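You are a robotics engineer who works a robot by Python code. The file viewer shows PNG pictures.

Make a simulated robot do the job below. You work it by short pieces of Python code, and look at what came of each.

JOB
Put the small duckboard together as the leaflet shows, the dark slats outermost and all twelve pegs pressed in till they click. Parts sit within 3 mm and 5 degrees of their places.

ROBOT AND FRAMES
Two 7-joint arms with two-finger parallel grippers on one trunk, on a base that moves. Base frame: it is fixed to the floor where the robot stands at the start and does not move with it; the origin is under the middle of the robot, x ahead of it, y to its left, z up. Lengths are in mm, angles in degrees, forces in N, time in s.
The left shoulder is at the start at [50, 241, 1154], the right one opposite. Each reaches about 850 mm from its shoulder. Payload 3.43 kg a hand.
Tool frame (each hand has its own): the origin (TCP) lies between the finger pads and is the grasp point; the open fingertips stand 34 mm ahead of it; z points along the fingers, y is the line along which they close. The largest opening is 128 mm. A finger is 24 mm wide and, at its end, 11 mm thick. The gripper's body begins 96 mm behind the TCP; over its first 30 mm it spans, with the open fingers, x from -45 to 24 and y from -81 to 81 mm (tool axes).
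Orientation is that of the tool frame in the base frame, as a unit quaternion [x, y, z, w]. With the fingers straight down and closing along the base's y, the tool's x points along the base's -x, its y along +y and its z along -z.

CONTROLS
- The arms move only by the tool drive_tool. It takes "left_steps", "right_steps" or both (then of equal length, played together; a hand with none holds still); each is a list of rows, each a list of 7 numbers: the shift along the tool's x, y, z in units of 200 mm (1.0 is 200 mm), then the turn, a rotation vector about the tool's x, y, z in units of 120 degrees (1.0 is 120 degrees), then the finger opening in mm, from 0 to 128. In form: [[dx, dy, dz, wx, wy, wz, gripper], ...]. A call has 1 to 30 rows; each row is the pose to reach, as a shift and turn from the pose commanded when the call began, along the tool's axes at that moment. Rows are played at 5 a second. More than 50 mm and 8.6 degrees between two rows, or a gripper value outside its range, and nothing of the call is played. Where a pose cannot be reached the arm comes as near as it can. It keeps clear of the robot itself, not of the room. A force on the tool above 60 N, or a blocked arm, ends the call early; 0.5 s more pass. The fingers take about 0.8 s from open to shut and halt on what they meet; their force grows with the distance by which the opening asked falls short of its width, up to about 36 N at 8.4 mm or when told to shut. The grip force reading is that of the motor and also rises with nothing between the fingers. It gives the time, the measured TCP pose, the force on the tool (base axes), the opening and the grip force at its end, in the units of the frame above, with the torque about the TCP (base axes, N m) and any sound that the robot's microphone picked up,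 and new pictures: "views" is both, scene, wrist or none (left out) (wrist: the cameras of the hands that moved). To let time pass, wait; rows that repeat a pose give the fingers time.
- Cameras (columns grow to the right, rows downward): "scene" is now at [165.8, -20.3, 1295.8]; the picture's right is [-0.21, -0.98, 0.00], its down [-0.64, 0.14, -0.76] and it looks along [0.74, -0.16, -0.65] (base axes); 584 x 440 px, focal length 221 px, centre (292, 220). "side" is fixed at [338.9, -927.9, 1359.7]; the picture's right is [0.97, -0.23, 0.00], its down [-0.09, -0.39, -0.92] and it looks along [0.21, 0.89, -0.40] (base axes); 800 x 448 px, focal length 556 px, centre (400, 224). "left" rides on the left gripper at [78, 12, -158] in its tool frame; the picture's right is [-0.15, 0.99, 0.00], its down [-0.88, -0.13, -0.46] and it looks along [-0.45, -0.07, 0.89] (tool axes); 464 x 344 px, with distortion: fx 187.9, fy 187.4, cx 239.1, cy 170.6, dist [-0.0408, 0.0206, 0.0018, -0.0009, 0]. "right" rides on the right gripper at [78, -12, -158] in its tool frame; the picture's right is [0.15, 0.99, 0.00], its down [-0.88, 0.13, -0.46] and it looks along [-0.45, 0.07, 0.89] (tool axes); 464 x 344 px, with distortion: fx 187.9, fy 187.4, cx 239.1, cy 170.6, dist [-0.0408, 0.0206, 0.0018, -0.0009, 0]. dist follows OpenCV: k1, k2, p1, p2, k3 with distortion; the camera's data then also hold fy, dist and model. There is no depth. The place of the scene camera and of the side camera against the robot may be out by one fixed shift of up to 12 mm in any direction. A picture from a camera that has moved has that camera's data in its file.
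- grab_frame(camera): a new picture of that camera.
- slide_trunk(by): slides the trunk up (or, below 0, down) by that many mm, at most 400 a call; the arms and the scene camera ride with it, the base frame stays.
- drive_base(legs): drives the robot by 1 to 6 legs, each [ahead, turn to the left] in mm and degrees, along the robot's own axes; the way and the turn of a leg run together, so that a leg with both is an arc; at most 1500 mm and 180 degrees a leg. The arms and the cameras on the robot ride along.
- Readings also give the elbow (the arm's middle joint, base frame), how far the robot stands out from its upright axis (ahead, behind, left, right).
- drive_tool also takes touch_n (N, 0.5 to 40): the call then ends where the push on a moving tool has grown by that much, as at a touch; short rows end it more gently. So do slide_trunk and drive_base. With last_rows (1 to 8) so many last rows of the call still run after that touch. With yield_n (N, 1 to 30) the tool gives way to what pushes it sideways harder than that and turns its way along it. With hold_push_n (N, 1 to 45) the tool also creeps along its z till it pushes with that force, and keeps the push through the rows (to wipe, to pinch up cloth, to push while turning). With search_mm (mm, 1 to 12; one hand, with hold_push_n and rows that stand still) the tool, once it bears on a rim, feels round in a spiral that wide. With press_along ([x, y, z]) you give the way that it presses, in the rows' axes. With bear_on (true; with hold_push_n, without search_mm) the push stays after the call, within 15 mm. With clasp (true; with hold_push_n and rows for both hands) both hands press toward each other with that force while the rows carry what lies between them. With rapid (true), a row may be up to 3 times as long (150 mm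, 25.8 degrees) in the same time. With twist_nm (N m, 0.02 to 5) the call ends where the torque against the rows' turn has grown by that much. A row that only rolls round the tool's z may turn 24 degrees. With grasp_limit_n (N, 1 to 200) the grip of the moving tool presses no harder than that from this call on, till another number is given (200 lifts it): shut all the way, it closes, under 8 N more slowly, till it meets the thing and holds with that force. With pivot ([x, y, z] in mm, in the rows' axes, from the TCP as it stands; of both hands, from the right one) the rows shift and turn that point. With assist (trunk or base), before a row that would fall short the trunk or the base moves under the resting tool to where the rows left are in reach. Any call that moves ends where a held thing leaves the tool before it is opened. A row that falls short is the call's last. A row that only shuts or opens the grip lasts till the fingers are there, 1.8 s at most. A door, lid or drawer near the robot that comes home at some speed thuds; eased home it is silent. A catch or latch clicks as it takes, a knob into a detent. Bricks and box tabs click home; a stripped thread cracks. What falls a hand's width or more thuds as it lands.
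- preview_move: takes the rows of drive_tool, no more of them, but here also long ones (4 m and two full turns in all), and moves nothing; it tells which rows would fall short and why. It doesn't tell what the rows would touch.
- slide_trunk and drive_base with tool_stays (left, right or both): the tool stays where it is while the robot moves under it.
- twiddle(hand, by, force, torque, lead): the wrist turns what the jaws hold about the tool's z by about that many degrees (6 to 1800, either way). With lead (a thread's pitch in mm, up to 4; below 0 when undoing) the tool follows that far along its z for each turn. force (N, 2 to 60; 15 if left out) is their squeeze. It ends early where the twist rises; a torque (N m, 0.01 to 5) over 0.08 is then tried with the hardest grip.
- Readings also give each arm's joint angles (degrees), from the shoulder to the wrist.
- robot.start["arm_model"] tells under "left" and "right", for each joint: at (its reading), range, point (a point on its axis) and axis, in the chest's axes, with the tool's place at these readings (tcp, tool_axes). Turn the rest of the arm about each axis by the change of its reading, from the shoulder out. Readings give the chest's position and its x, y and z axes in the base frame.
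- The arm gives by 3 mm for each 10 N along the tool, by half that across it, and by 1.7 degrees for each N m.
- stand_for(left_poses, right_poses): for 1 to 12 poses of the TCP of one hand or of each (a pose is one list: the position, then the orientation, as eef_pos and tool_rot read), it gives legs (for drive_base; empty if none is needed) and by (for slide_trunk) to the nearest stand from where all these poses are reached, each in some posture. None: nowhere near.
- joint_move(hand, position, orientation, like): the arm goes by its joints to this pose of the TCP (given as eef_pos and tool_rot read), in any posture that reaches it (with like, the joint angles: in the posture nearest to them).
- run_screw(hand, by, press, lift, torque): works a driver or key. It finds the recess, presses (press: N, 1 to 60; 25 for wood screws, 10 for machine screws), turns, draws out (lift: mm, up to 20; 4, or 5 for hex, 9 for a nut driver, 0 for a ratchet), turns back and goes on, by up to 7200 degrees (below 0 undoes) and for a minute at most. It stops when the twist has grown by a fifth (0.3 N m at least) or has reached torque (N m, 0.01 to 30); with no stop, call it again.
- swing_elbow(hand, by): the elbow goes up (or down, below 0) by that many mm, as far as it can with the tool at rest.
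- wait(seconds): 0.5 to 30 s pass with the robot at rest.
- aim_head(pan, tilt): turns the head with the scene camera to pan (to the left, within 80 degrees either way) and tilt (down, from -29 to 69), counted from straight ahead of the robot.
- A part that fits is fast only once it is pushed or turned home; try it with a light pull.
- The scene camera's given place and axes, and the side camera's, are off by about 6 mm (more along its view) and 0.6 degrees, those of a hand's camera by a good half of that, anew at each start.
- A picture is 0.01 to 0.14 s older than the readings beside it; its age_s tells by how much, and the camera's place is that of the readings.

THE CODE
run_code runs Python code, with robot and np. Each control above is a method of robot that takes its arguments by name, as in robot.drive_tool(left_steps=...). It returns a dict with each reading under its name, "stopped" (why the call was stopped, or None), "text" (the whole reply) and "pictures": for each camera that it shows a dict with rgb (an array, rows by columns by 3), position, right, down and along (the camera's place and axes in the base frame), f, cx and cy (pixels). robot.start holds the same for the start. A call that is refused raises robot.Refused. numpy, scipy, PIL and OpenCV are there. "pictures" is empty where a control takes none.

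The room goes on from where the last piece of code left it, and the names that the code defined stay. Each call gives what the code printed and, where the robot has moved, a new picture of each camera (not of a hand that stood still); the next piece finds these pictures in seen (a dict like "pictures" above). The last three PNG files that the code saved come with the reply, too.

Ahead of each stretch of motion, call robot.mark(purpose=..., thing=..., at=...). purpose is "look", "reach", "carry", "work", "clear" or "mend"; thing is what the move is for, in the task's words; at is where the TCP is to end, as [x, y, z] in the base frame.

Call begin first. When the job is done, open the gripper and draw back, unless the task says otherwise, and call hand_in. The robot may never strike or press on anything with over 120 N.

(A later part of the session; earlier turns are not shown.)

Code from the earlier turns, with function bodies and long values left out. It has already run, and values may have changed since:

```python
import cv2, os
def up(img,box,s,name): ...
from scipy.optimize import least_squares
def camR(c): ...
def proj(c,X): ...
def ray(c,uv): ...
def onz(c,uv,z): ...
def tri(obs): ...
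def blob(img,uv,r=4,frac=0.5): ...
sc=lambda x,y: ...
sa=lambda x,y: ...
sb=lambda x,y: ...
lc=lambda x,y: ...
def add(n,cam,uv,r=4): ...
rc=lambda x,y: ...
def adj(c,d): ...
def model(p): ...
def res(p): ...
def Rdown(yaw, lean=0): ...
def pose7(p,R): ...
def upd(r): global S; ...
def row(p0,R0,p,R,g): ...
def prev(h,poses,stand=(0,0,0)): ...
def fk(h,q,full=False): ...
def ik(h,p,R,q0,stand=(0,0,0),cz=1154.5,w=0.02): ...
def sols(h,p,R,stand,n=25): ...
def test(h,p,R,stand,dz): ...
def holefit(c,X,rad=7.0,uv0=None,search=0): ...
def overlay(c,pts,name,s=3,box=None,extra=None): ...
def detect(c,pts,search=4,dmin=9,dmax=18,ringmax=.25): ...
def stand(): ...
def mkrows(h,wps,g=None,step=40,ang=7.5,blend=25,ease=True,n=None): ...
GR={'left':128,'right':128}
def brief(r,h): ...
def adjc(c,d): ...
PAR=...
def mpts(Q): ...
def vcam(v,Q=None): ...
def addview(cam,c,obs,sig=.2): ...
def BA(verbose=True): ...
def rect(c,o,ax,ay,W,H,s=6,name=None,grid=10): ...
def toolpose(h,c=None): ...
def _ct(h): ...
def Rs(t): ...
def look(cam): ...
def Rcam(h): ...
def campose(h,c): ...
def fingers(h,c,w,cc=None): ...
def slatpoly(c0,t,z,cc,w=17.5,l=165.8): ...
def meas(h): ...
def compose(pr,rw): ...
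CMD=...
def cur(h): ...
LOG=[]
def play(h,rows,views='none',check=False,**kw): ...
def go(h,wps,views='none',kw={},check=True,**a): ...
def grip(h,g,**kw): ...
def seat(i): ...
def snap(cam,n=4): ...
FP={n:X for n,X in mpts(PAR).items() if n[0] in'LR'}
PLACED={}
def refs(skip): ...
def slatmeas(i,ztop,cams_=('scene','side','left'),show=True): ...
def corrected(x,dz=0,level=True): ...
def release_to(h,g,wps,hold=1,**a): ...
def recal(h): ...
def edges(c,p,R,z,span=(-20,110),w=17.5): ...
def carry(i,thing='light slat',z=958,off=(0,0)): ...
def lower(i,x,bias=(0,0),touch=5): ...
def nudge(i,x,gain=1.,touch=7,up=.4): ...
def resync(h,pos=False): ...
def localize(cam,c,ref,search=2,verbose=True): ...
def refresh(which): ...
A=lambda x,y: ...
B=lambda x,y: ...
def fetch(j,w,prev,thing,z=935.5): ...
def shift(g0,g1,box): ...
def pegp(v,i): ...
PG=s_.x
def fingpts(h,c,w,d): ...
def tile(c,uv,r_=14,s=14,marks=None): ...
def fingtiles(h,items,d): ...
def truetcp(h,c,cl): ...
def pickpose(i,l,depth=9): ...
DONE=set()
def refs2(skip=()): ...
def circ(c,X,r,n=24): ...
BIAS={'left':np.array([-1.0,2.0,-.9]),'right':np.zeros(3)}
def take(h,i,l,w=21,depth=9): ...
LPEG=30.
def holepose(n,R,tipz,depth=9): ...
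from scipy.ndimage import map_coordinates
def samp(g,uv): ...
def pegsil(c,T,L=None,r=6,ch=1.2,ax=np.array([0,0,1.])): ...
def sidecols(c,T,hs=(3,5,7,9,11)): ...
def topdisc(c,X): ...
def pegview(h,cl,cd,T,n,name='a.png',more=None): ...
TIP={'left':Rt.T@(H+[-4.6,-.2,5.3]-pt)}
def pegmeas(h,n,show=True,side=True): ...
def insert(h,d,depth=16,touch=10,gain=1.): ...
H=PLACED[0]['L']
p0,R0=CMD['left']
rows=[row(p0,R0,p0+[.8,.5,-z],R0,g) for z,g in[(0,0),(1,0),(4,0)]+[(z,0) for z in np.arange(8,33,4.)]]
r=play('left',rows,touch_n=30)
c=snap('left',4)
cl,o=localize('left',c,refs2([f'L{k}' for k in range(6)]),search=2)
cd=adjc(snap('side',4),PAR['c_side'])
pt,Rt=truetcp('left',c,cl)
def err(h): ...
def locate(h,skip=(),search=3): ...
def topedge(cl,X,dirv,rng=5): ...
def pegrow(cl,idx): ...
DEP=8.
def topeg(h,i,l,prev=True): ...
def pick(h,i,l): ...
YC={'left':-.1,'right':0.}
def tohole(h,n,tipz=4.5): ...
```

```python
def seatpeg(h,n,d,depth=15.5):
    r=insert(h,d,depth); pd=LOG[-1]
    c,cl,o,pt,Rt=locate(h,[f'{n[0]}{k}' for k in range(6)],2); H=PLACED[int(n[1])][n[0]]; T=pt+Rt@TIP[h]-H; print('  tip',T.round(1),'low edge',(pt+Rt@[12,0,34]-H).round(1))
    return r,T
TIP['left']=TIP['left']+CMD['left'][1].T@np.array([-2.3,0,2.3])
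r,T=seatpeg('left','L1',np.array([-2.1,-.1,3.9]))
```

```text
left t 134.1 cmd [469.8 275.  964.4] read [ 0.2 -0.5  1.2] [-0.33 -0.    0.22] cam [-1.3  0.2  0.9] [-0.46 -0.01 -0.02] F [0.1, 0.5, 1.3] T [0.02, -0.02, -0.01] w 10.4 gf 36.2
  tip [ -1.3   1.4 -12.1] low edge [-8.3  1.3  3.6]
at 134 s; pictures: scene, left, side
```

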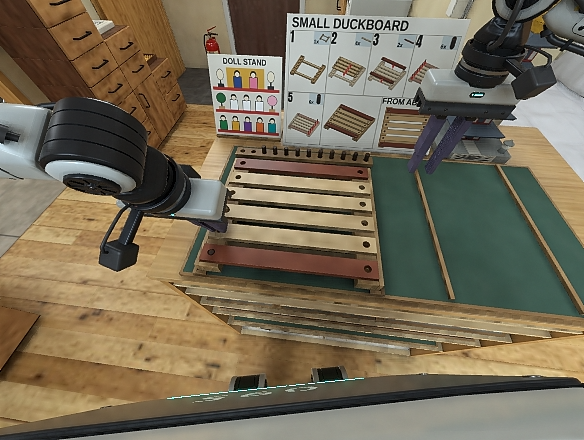

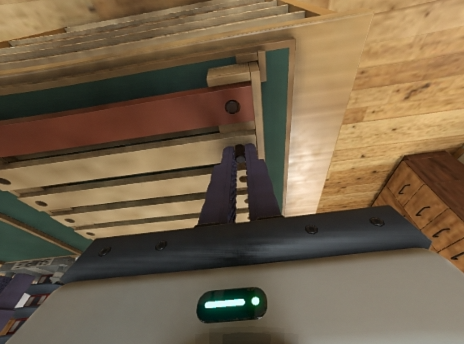

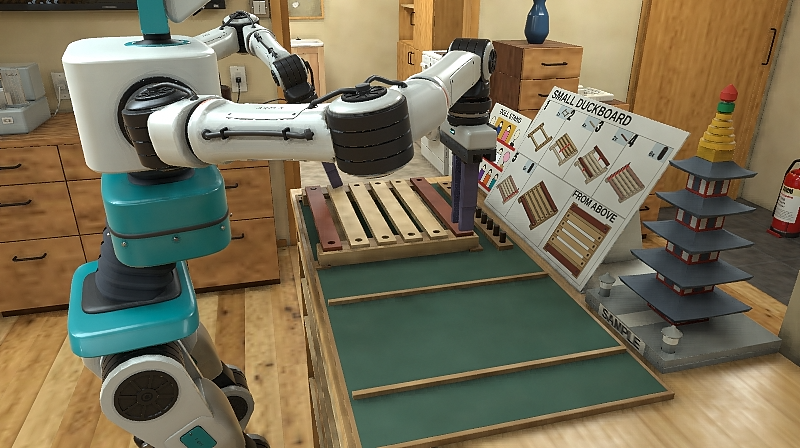

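```python
def overpeg(h,n,T):
    "let go, and put the fingertips' lowest part over the peg"
    p0,R0=CMD[h]; lean=np.degrees(np.arcsin(R0[0,2])); tip=R0@TIP[h]; e=R0@np.array([10.5 if lean>4 else 0,0,34]); dx=tip[0]-e[0]; top=tip[2]+LPEG-(R0@np.array([12,0,34]))[2]
    up_=top+7
    rows=[row(p0,R0,p0+d,R0,g) for d,g in [([0,0,0],20),([0,0,0],20),([0,0,up_*.45],20),([dx*.6,0,up_],20),([dx,0,up_+1],0)]]
    return play(h,rows)
def pressin(h,n,down=30):
    p0,R0=CMD[h]; robot.mark(purpose='work',thing='peg',at=list(p0-[0,0,22]))
    r=play(h,[row(p0,R0,p0-[0,0,z],R0,0) for z in np.arange(2,down+4,4.)],touch_n=30)
    if 'snap' in str(r.get('heard','')) or 'click' in str(r.get('heard','')): DONE.add(n)
    return r
def view(h,n,z):
    c,cl,o,pt,Rt=locate(h,[f'{n[0]}{k}' for k in range(6)],2); H=PLACED[int(n[1])][n[0]]; cd=adjc(snap('side',4),PAR['c_side'])
    pegview(h,cl,cd,H+[0,0,z],n); print('  low edge',(pt+Rt@[12,0,34]-H).round(1))
overpeg('left','L1',T); view('left','L1',-14)
```

```text
left t 136.1 cmd [475.4 275.  986.7] read [-0.2 -0.7 -1.1] [-0.18 -0.    0.02] cam [-2.1  0.7 -0.5] [-0.37  0.12  0.01] F [0.0, -0.3, -0.1] T [0.01, 0.0, 0.01] w 0.0 gf 24.6
  low edge [-2.5  1.3 25.2]
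at 136 s; pictures: scene, left, side, a.png
```

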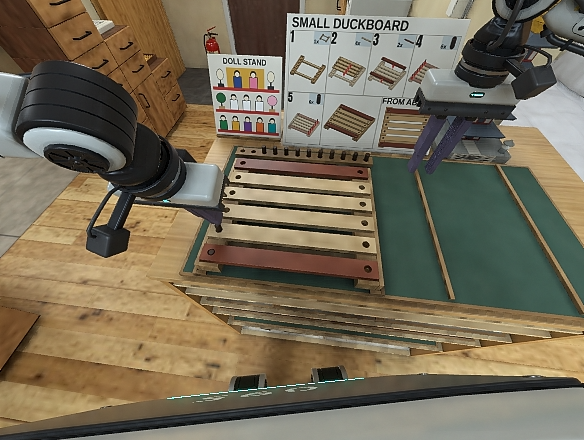

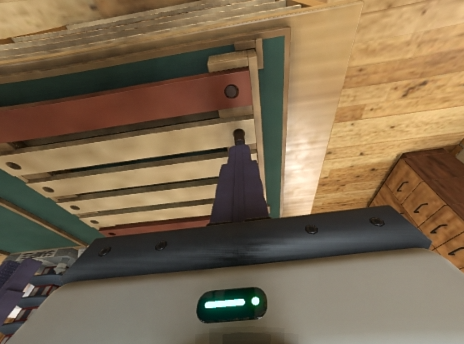

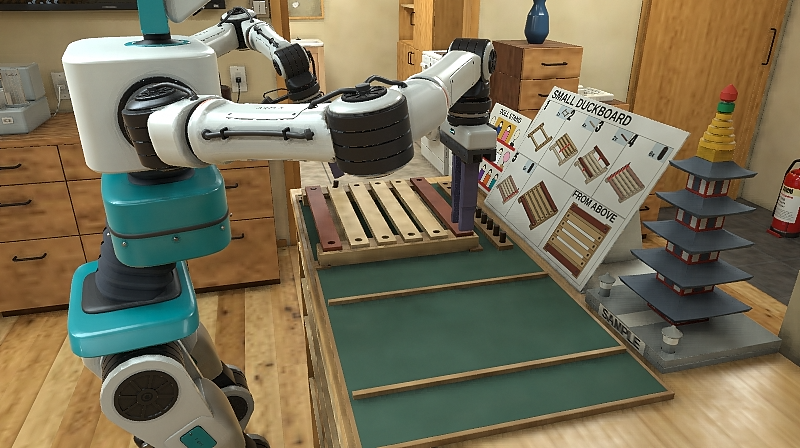

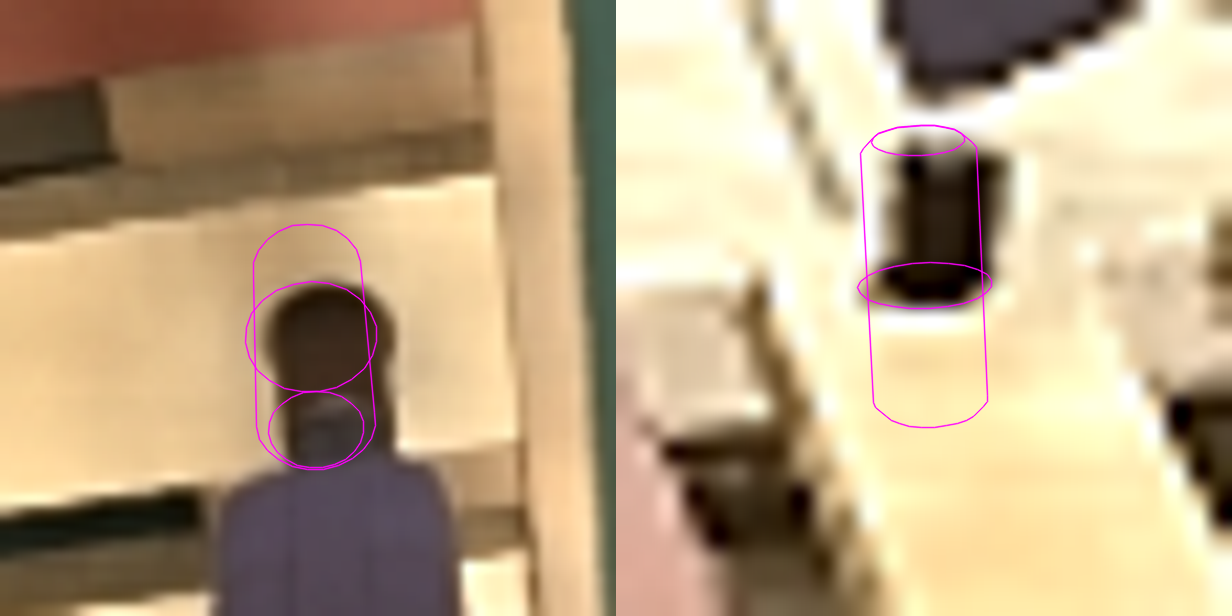

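```python
def pressin(h,n,down=36,sx=0,sy=0):
    p0,R0=CMD[h]; robot.mark(purpose='work',thing='peg',at=list(p0-[0,0,22]))
    r=play(h,[row(p0,R0,p0+[np.interp(z,[0,6,16],[0,sx,sx-1]),sy,-z],R0,0) for z in np.arange(4,down+.1,4.5)],touch_n=30)
    if 'snap' in str(r.get('heard','')) or 'click' in str(r.get('heard','')): DONE.add(n)
    return r
r=pressin('left','L1',36,.8); view('left','L1',-30); print(DONE)
```

```text
left t 138.4 cmd [475.  274.7 966. ] read [-0.4 -0.1  0.2] [ 0.05 -0.05  0.1 ] cam [ 0.4  0.1 -0.2] [-0.05  0.05 -0.1 ] F [-0.5, 0.2, 5.7] T [0.02, 0.01, 0.03] w 0.0 gf 24.7 | stopped: stopped in row 8 (left hand): the force on the tool changed by as much as was asked; the commanded pose now lies on the row's line, as far along as the tool got | heard: snap | stopped in row 8 (left hand): the force on the tool changed by as much as was asked; the commanded pose now lies on the row's line, as far along as the tool got
  low edge [-0.4  0.7  4.3]
{'L0', 'L1'}
at 138 s; pictures: scene, left, side, a.png
```

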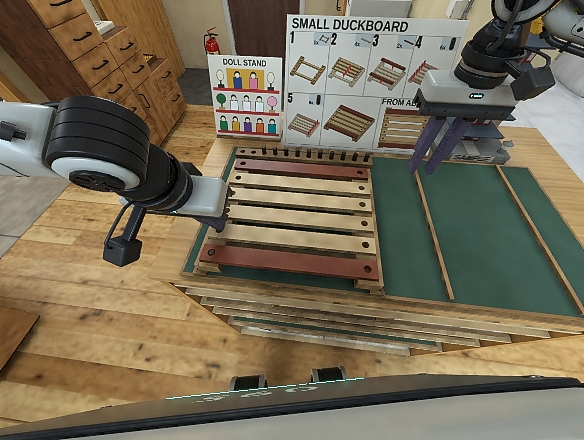

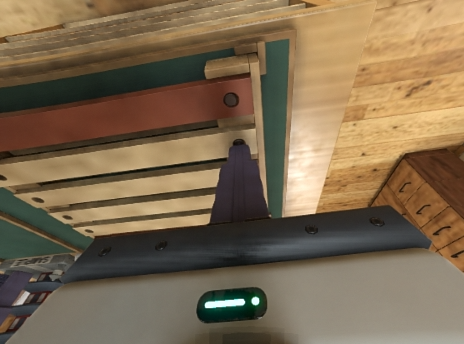

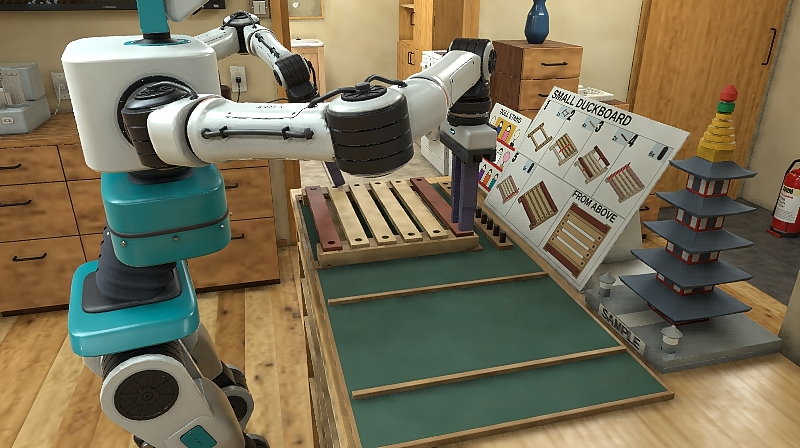

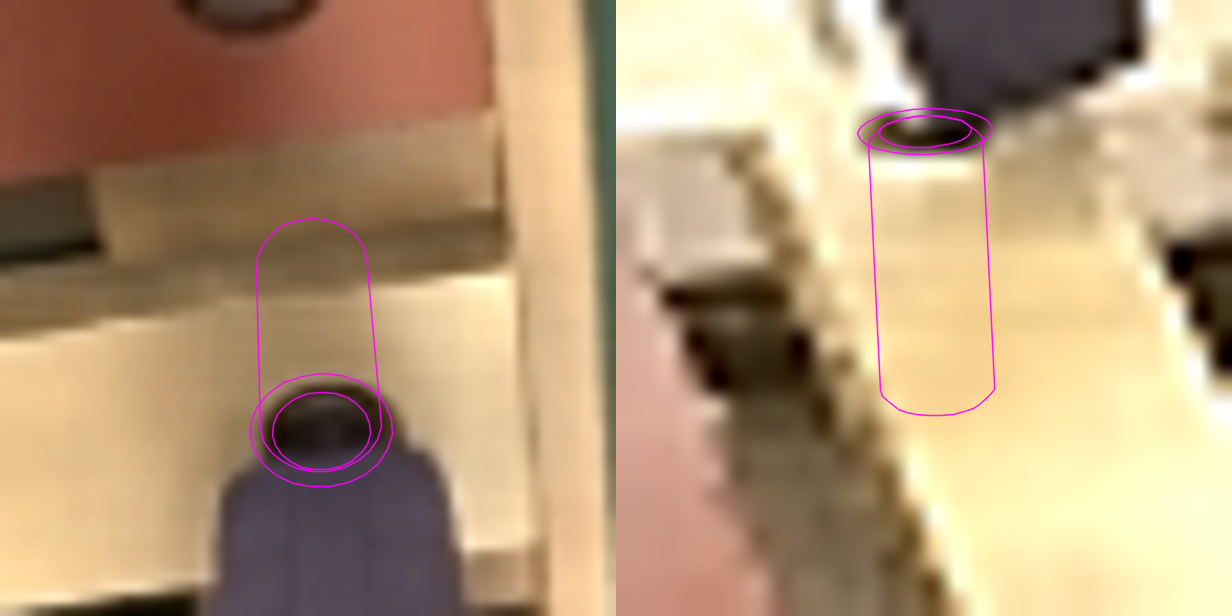

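```python
def ringfit(c,X,r=7.,rng=3.5,arc=None):
    g=c['rgb'].astype(float)[...,0]; an=np.linspace(0,2*np.pi,24,endpoint=False) if arc is None else arc; D=np.stack([np.cos(an),np.sin(an),0*an],1)
    uo=proj(c,X+D*(r+.9)); ui=proj(c,X+D*(r-.9)); u0=proj(c,X)[0]
    if uo.min()<4 or uo[:,0].max()>g.shape[1]-4 or uo[:,1].max()>205: return None
    from scipy.ndimage import spline_filter
    gf=spline_filter(g,3); sm=lambda uv:map_coordinates(gf,[uv[...,1]-.5,uv[...,0]-.5],order=3,prefilter=False,mode='nearest')
    def best(c0,span,st):
        G=np.stack(np.meshgrid(np.arange(-span,span+1e-6,st),np.arange(-span,span+1e-6,st)),-1).reshape(-1,2)+c0
        a=sm(uo[None]+G[:,None]); b=sm(ui[None]+G[:,None]); q=((a-b)/(a+b+10)); k=np.argmax(q.mean(1)); return G[k],q[k]
    d,q=best(np.zeros(2),rng,.5); d,q=best(d,.5,.08)
    return (u0+d,q.mean(),np.percentile(q,15))
def locate(h,skip=(),search=3):
    c=snap(h,4); base=PAR['c_'+h]; c0=adjc(c,base); obs={}; pts_={}
    for i in range(6):
        for e in'LR':
            n=f'{e}{i}'; X=PLACED[i][e]
            if n in skip or (X-c0['position'])@c0['along']<20: continue
            u=proj(c0,X)[0]
            if u[1]>135 and 185<u[0]<295: continue
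            f=ringfit(c0,X)
            if f and f[1]>.12 and f[2]>.04: obs[n]=f[0]; pts_[n]=X
    cl=c0
    if obs:
        X=np.array(list(pts_.values())); U=np.array(list(obs.values())); sg=np.array([.8,.8,.8,.1,.1,.1])
        w=np.array([.35 if np.linalg.norm(x-c0['position'])<260 else .3 for x in X])[:,None]
        s=least_squares(lambda d:np.r_[((proj(adjc(c,base+d),X)-U)/w).ravel(),d/sg],np.zeros(6),loss='cauchy',f_scale=2); cl=adjc(c,base+s.x)
        print('   loc',{n:round(float(a),1) for n,a in zip(obs,np.linalg.norm(proj(cl,X)-U,axis=1))},s.x.round(2))
    pt,Rt=truetcp(h,c,cl); return c,cl,obs,pt,Rt
def pegmeas(h,n,show=True):
    H=PLACED[int(n[1])][n[0]]; c,cl,o,pt,Rt=locate(h,[n]); T=pt+Rt@TIP[h]; cd=adjc(snap('side',4),PAR['c_side'])
    sc_=sidecols(cd,T); dx=None
    if len(sc_)>=2:
        k=proj(cd,T+[1,0,0])[0][0]-proj(cd,T)[0][0]; dx=np.mean([(u-proj(cd,T+[0,0,hh])[0][0])/k for hh,u,v,w in sc_])
    print('tip-hole by hand cam',(T-H).round(1),'side adds x',None if dx is None else round(dx,1),[round(float(s[3]),1) for s in sc_],'true-cmd',(pt-CMD[h][0]).round(1))
    if show: pegview(h,cl,cd,T,n)
    return T-H,dx
LPEG=29.; DEP=6.5
topeg('left',2,20); pick('left',2,20); tohole('left','L2'); d,dx=pegmeas('left','L2')
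```

```text
left t 141.4 cmd [744.5 241.8 964.8] read [-0.8 -1.1 -5.1] [0.41 0.42 0.  ] cam [-2.2  0.5 -4.8] [ 0.34  0.55 -0.08] F [0.2, 0.0, 0.5] T [-0.01, 0.03, -0.03] w 21.2 gf 0.0
   loc {'L5': 0.1} [-0.6  -0.33 -0.06 -0.01  0.02  0.01]
  at peg: holes ['L5'] foot offsets [[1.5, -0.5, 47.7], [1.5, -1.5, 46.3]] move [  1.5  -0.5 -13.2] true-cmd [-2.1  1.5 -4.7]
left t 142.6 cmd [746.  241.3 951.7] read [ 0.4  0.  -5.4] [0.52 0.42 0.02] cam [-1.8 -0.1 -4.6] [0.37 0.46 0.08] F [0.1, -0.2, 0.3] T [0.0, 0.01, 0.0] w 21.2 gf 0.1
left t 143.4 cmd [746.  241.3 951.7] read [ 0.4  0.2 -5.5] [0.52 0.42 0.02] cam [-1.8  0.1 -4.6] [0.39 0.46 0.1 ] F [0.9, 0.1, 0.3] T [-0.02, 0.02, 0.03] w 10.6 gf 36.4 | left_mean force: [-0.2, -0.11, 0.01] | right_mean force: [0.03, 0.0, -0.11]
   loc {'L5': 0.0} [-0.01 -0.29 -0.14 -0.01 -0.    0.  ]
  top shift -0.3 q 22 tip in hand [11.92 -0.12 55.04]
left t 146.4 cmd [519.4 276.  985.5] read [ 1.  -0.3 -0.2] [0.27 0.66 0.09] cam [ 1.5 -0.8 -1. ] [0.25 0.72 0.04] F [0.5, -0.3, 0.9] T [0.02, -0.02, -0.01] w 10.6 gf 36.1
   loc {'L0': 0.5, 'L1': 0.5, 'R2': 0.1, 'R3': 0.1} [ 0.41 -3.34  0.16 -0.03  0.01 -0.06]
tip-hole by hand cam [0.5 0.7 2. ] side adds x -0.4 [3.7, 5.0, 4.9, 4.9, 4.9] true-cmd [-0.2  1.7 -3.2]
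at 146 s; pictures: scene, left, side, a.png
```

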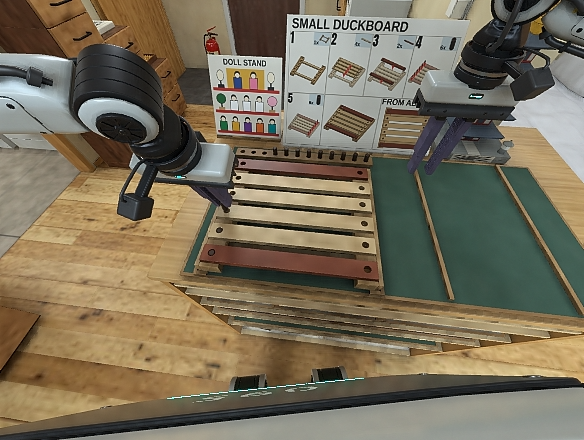

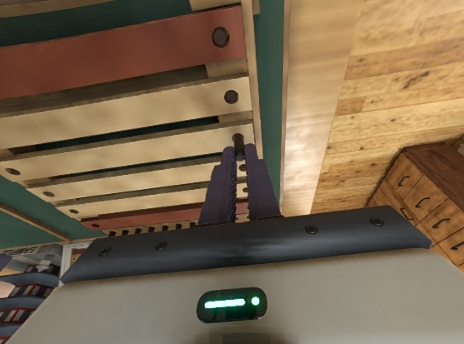

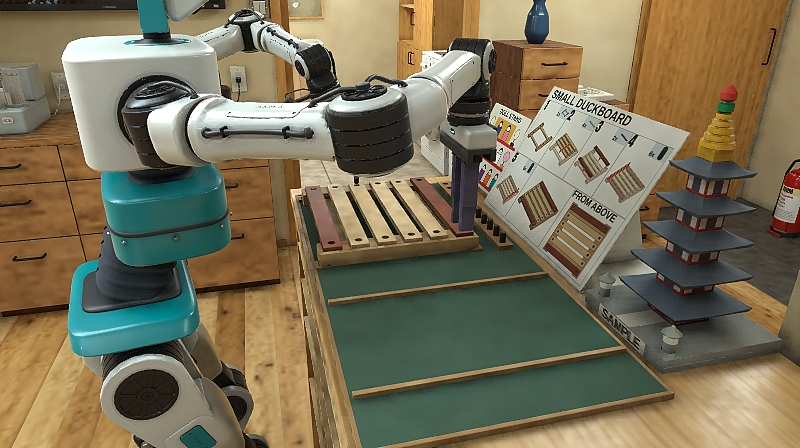

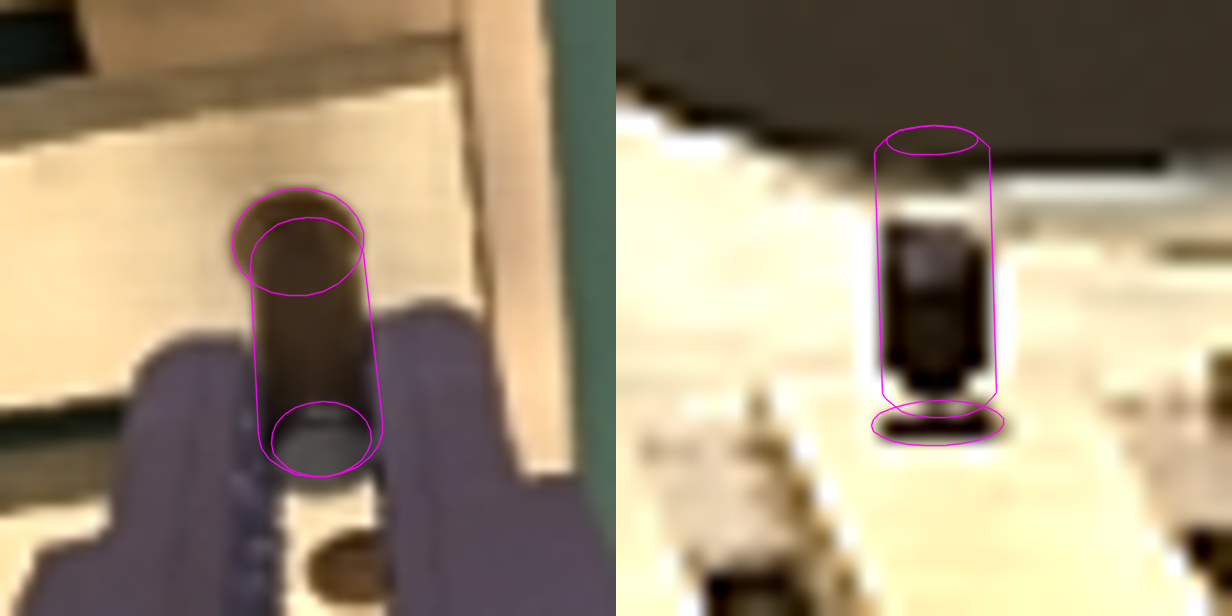

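```python
TIP['left']=TIP['left']+CMD['left'][1].T@np.array([-.4,0,2.])
r,T=seatpeg('left','L2',np.array([.1,.7,4.]),15)
if T[2]<-10.5:
    overpeg('left','L2',T); view('left','L2',-14)
```

```text
left t 148.8 cmd [519.3 275.3 966.5] read [ 2.4 -0.6 -1.3] [ 0.18  0.66 -0.04] cam [-0.5  0.  -1.9] [ 0.22  0.66 -0.08] F [1.6, -1.1, 1.2] T [0.02, -0.1, -0.03] w 10.6 gf 36.1
  tip [  0.2  -0.  -13.4] low edge [-6.4  0.1  4.5]
left t 151.0 cmd [524.7 275.3 985.8] read [ 0.4 -0.   0.8] [0.27 0.66 0.09] cam [-1.4  3.1 -1.2] [ 0.26  0.69 -0.03] F [-0.6, 0.8, -0.5] T [-0.02, 0.02, 0.0] w 0.1 gf 24.6
   loc {'R3': 0.1} [-0.24 -0.78 -0.18 -0.05  0.03 -0.06]
  low edge [-2.7  3.  23.9]
at 151 s; pictures: scene, left, side, a.png
```

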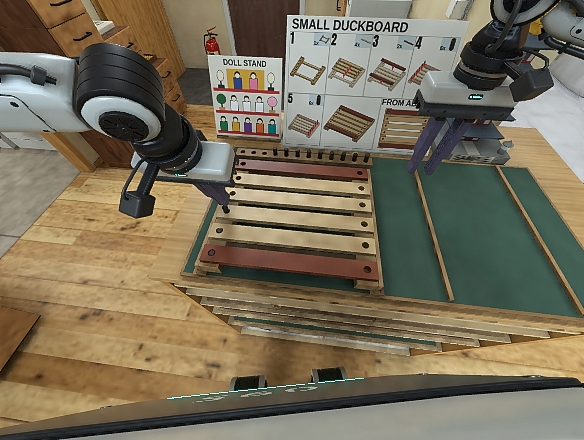

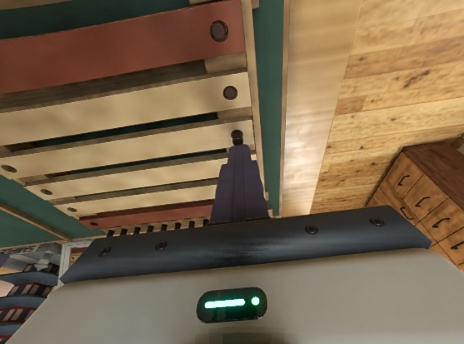

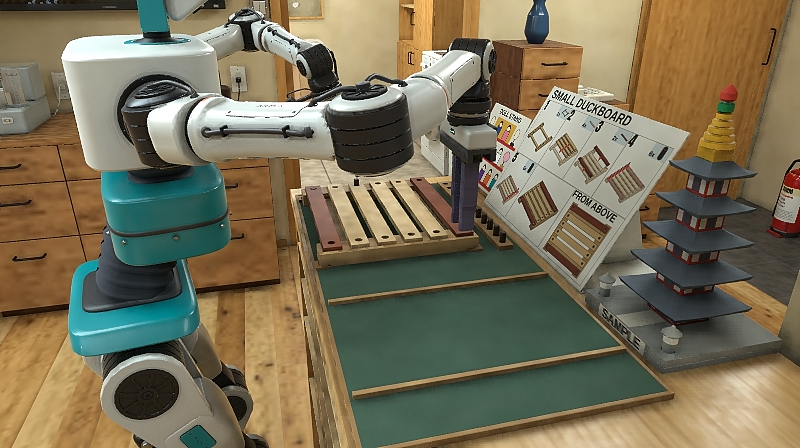

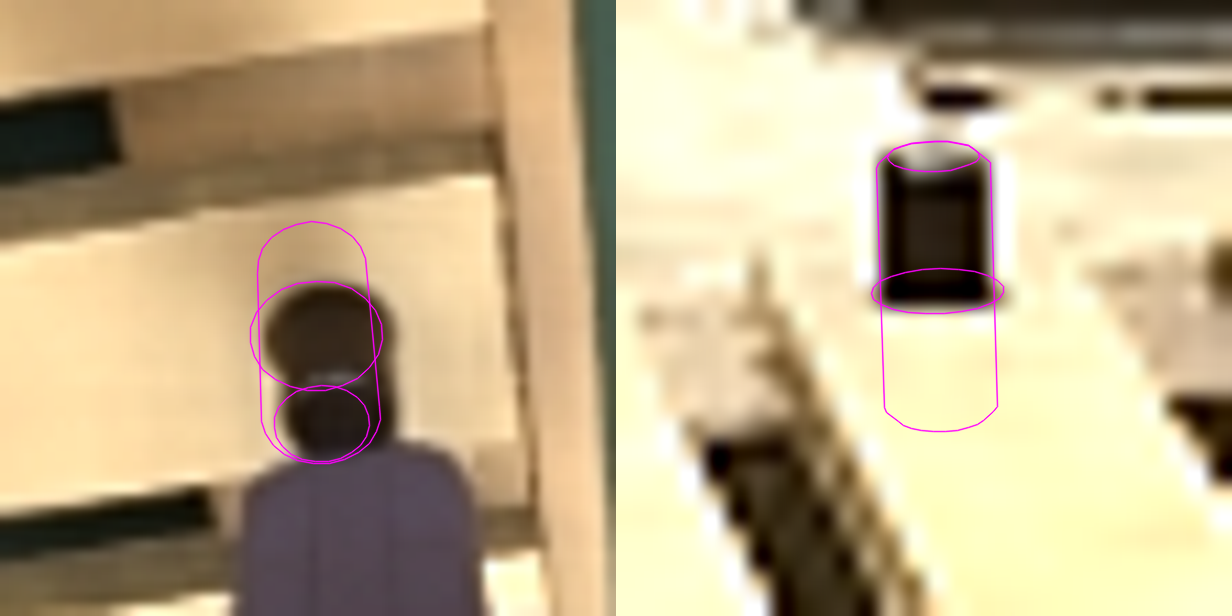

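```python
def view(h,n,z):
    c,cl,o,pt,Rt=locate(h,[n]); H=PLACED[int(n[1])][n[0]]; cd=adjc(snap('side',4),PAR['c_side'])
    pegview(h,cl,cd,H+[0,0,z],n); e=pt+Rt@[12,0,34]-H; print('  low edge',e.round(1)); return e
def seatpeg(h,n,d,depth=15):
    r=insert(h,d,depth)
    c,cl,o,pt,Rt=locate(h,[n]); H=PLACED[int(n[1])][n[0]]; T=pt+Rt@TIP[h]-H; print('  tip',T.round(1),'low edge',(pt+Rt@[12,0,34]-H).round(1))
    return r,T
r=pressin('left','L2',36,1.5,-1); view('left','L2',-29); os.replace('a.png','b.png'); print(DONE)
def afterpress(h):
    # the command lies about 1.5 mm under the reading, and the hand is turned a little by the push
    CMD[h]=(CMD[h][0]-[0,0,3],RP[h])
RP={'left':Rdown(1,20)}
if 'L2' in DONE:
    CMD['left']=(CMD['left'][0]-[0,0,3],CMD['left'][1])
    topeg('left',3,20); pick('left',3,20); tohole('left','L3'); d,dx=pegmeas('left','L3')
```

```text
left t 153.4 cmd [526.9 275.9 965.5] read [ 0.7 -0.6  0.3] [-0.   -0.04 -0.01] cam [-0.7  0.6 -0.3] [0.   0.04 0.01] F [-0.5, 1.3, 4.1] T [0.01, 0.03, -0.01] w 0.1 gf 24.9 | stopped: stopped in row 8 (left hand): the force on the tool changed by as much as was asked; the commanded pose now lies on the row's line, as far along as the tool got | heard: snap | stopped in row 8 (left hand): the force on the tool changed by as much as was asked; the commanded pose now lies on the row's line, as far along as the tool got
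   loc {'L0': 0.3, 'L1': 0.9, 'R3': 0.2} [-0.85 -1.15 -0.19 -0.06 -0.08  0.06]
  low edge [0.8 0.9 4.3]
{'L0', 'L1', 'L2'}
left t 156.1 cmd [745.  211.  964.8] read [ 0.6 -1.4  2.8] [-0.2   0.41  0.13] cam [-1.   0.2  2.8] [-0.13  0.56 -0.1 ] F [0.1, -0.1, -0.2] T [0.0, 0.03, 0.0] w 21.0 gf 0.0
   loc {'L5': 0.2} [-2.54 -0.77 -0.06 -0.03  0.03  0.03]
  at peg: holes ['L5'] foot offsets [[1.2, -1.2, 51.2], [1.2, -2.0, 54.3]] move [  0.7   0.9 -20.4] true-cmd [-1.5 -0.7  2.5]
left t 158.0 cmd [745.7 211.9 944.4] read [-0.2 -2.8  1.8] [-0.18  0.41  0.02] cam [-1.5 -0.2  0.6] [-0.11  0.51  0.03] F [-0.8, 0.9, -0.5] T [0.01, 0.02, 0.0] w 21.0 gf 0.0
left t 158.8 cmd [745.7 211.9 944.4] read [ 0.9 -2.3  1.4] [-0.18  0.41  0.02] cam [ 0.5 -1.8  0.1] [-0.22  0.45 -0.06] F [0.1, -0.1, 0.7] T [-0.01, -0.04, 0.01] w 10.4 gf 35.9 | left_mean force: [0.01, 0.16, 0.28] | right_mean force: [-0.03, 0.21, -0.19]
   loc {'L5': 0.1} [-0.11 -0.86 -0.32 -0.03 -0.    0.01]
  top shift -0.6 q 18 tip in hand [12.1   0.19 51.85]
left t 161.4 cmd [570.8 277.  982.6] read [ 1.1 -0.5  1.9] [-0.18  0.41  0.02] cam [-0.6  0.8  1.2] [-0.21  0.54  0.08] F [0.2, 0.3, -0.1] T [-0.01, -0.02, 0.0] w 10.4 gf 35.8
   loc {'L1': 0.5, 'L2': 0.4, 'R3': 0.2, 'R4': 0.1} [-1.02 -0.79  0.36 -0.06 -0.03 -0.06]
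tip-hole by hand cam [ 0.2 -0.1  5.9] side adds x 0.8 [4.5, 4.7, 4.7, 4.7] true-cmd [-0.6  1.6  0.5]
at 161 s; pictures: scene, left, side, b.png, a.png
```

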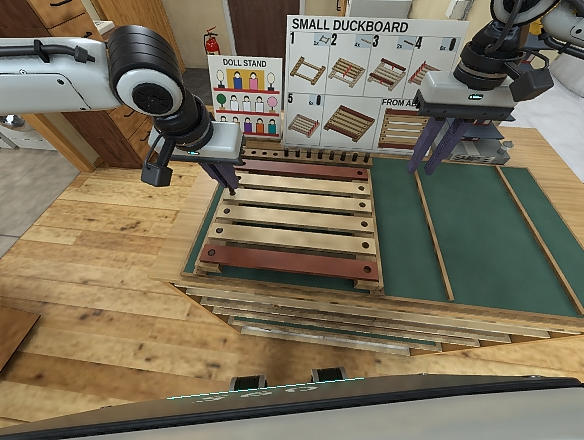

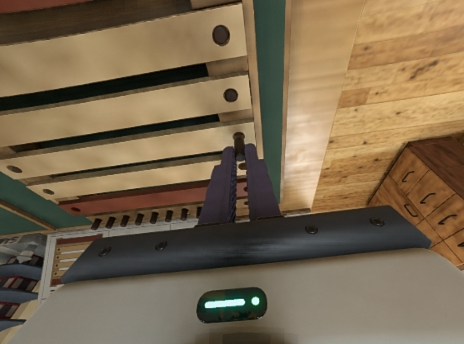

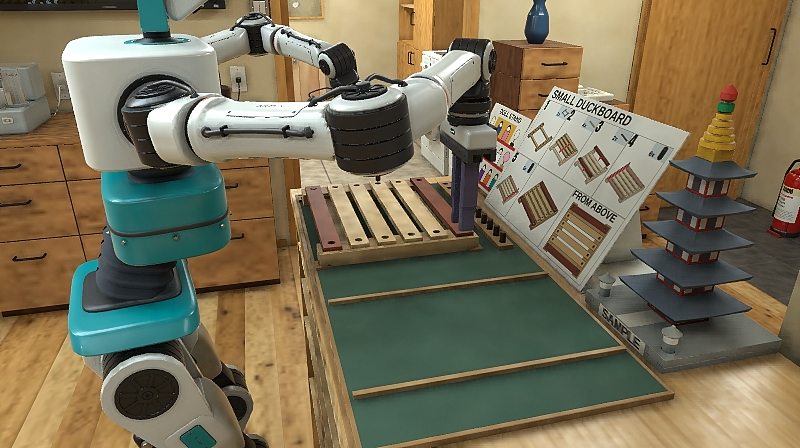

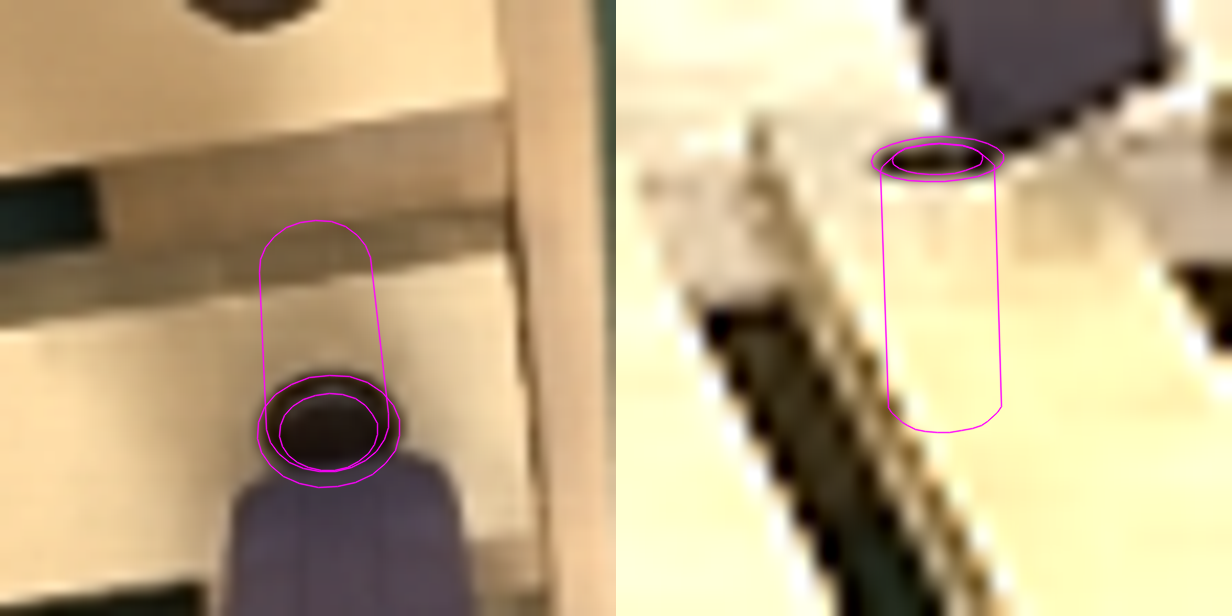

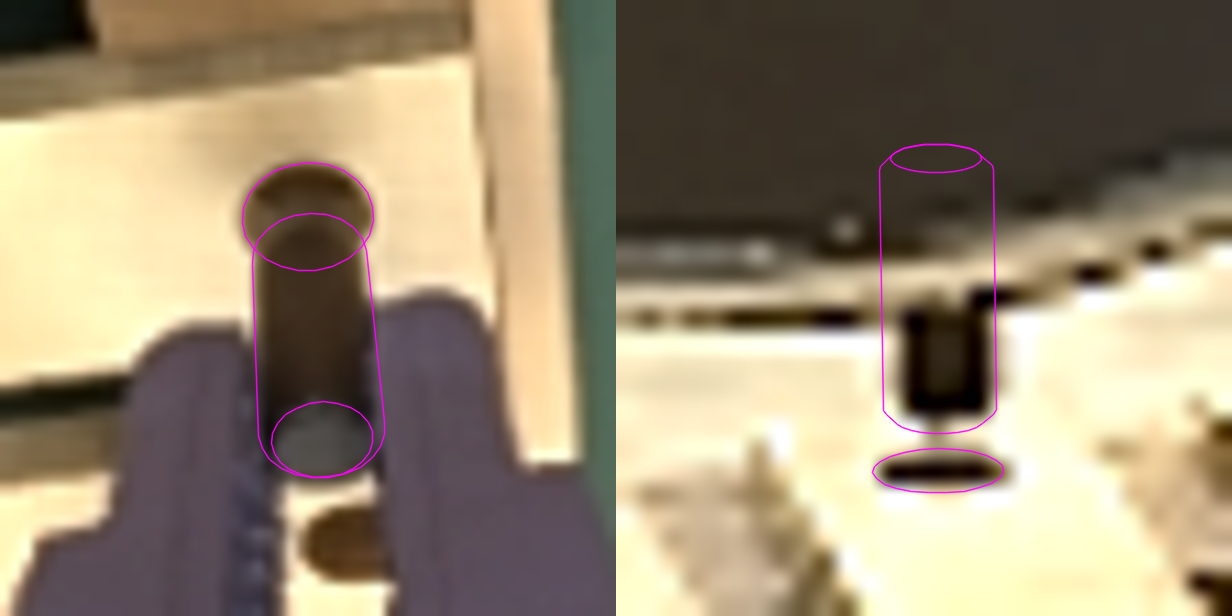

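```python
LPEG=28.
TIP['left']=TIP['left']+CMD['left'][1].T@np.array([.4,0,1.4])
def maxdepth(h):
    R0=CMD[h][1]; return (R0@np.array([12,0,34]))[2]-(R0@TIP[h])[2]-3.5
print(maxdepth('left'))
r,T=seatpeg('left','L3',np.array([.6,-.1,7.3]),min(15,maxdepth('left')+.5))
if T[2]<-9:
    overpeg('left','L3',T); e=view('left','L3',-13)
```

```text
11.912121056951662
left t 163.2 cmd [570.2 277.1 962.9] read [ 0.1 -1.   1.2] [-0.2   0.41  0.13] cam [-2.3 -0.1  1.5] [-0.14  0.55  0.02] F [-1.0, 0.5, 2.0] T [0.02, 0.0, 0.02] w 10.4 gf 36.1
   loc {'L1': 0.2, 'L2': 0.5} [ 0.35  0.15  0.14  0.01 -0.03  0.01]
  tip [ -0.8   0.3 -11. ] low edge [-7.1  0.2  4.4]
left t 165.4 cmd [575.2 277.1 983.4] read [0.4 0.4 2. ] [-0.2   0.41  0.13] cam [-0.6  0.3  2. ] [-0.13  0.45 -0.11] F [0.0, 0.5, -0.4] T [0.01, 0.0, -0.02] w 0.2 gf 24.5
   loc {'L1': 0.6, 'L2': 0.2, 'R4': 0.2} [-0.52 -0.96  0.22 -0.07 -0.13  0.04]
  low edge [-1.3  0.2 24.4]
at 165 s; pictures: scene, left, side, a.png
```

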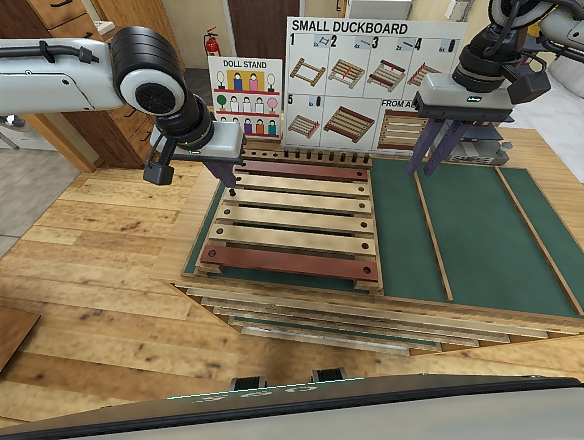

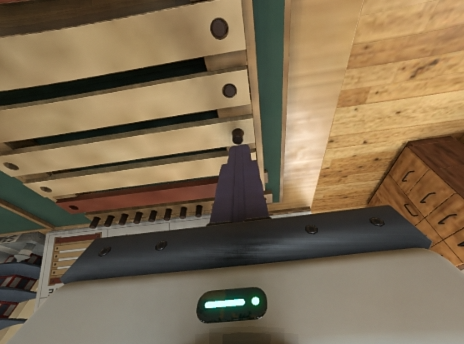

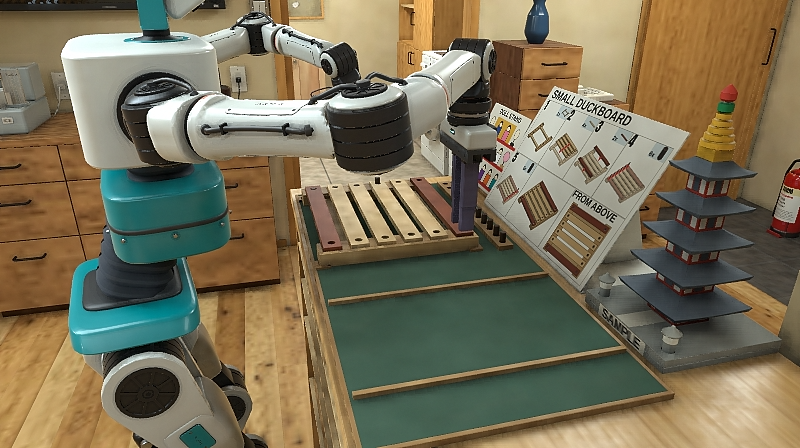

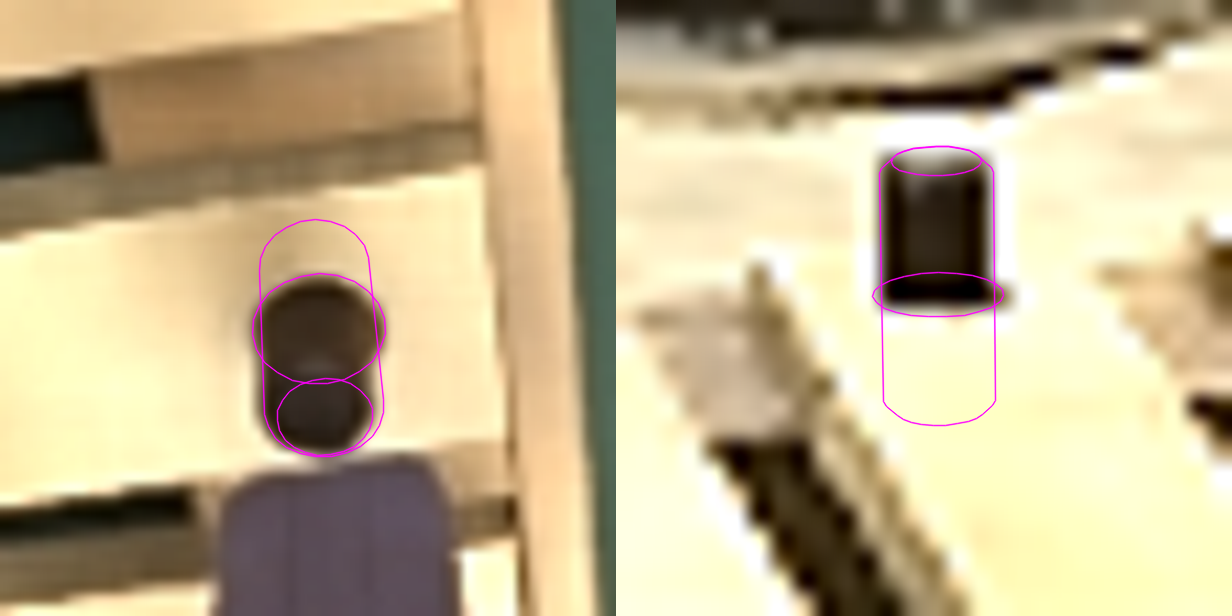

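```python
r=pressin('left','L3',36,.5,-.3); view('left','L3',-28); os.replace('a.png','b.png'); print(DONE)
DEP=5.5
if 'L3' in DONE:
    CMD['left']=(CMD['left'][0]-[0,0,1.5],CMD['left'][1])
    topeg('left',4,21); pick('left',4,21); tohole('left','L4'); d,dx=pegmeas('left','L4'); print(maxdepth('left'))
```

```text
left t 167.4 cmd [574.7 276.8 947.9] read [ 2.3 -2.7 17.1] [-0.06 -0.87  0.04] cam [ 1.2 -1.5 17.3] [-0.1  -0.77  0.01] F [-1.3, 1.7, 27.3] T [0.07, -0.01, -0.01] w 0.2 gf 24.7 | heard: snap
   loc {'L1': 0.4, 'L2': 0.3, 'R4': 0.2} [-0.1  -1.64  0.27 -0.08 -0.12 -0.01]
  low edge [ 0.4 -1.4  3.7]
{'L0', 'L1', 'L3', 'L2'}
left t 170.0 cmd [745.  180.1 965.7] read [ 2.9 -2.3  3.9] [-0.06  0.49  0.04] cam [ 0.8 -1.2  4.5] [-0.05  0.51 -0.11] F [-0.1, -1.3, 0.1] T [-0.01, 0.0, 0.02] w 20.9 gf 0.0
   loc {'L5': 0.2, 'R5': 0.1} [ 0.1  -2.28  2.4  -0.02 -0.06  0.03]
  at peg: holes ['L5', 'R5'] foot offsets [[0.8, -0.5, 54.6], [0.5, -1.0, 53.3]] move [ -2.6   0.2 -19.5] true-cmd [1.6 0.8 1.6]
left t 171.3 cmd [742.4 180.3 946.2] read [ 2.2 -0.7  3.6] [-0.06  0.49  0.04] cam [ 0.6 -0.7  3.8] [-0.01  0.58 -0.1 ] F [-0.3, -0.7, -0.6] T [-0.03, -0.01, -0.02] w 20.9 gf 0.1
left t 172.1 cmd [742.4 180.3 946.2] read [ 2.2 -0.8  3.5] [-0.06  0.49  0.04] cam [ 0.6 -0.9  3.7] [-0.    0.57 -0.11] F [0.1, 0.1, -0.3] T [-0.02, -0.02, -0.01] w 10.6 gf 35.7 | left_mean force: [0.35, -0.24, -0.05] | right_mean force: [-0.4, -0.07, 0.22]
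   loc {'L5': 0.2} [-1.27 -0.94  0.14 -0.02  0.03  0.03]
  top shift -0.7 q 18 tip in hand [10.98  0.1  56.66]
left t 174.6 cmd [617.  277.6 986.5] read [ 0.7 -2.2  4.6] [-0.08  0.49  0.15] cam [-0.1 -0.9  4.1] [-0.1   0.54 -0.  ] F [-0.5, -0.3, -0.4] T [-0.03, -0.03, 0.03] w 10.6 gf 36.3
   loc {'L2': 0.2, 'L3': 0.3, 'R4': 0.0, 'R5': 0.1} [-0.66 -2.27  0.76 -0.06 -0.03 -0.  ]
tip-hole by hand cam [ 0.3 -0.9  7.6] side adds x 0.0 [4.8, 5.0, 5.0, 5.0, 5.0] true-cmd [-0.8  0.4  2.1]
17.29164332518662
at 175 s; pictures: scene, left, side, b.png, a.png
```

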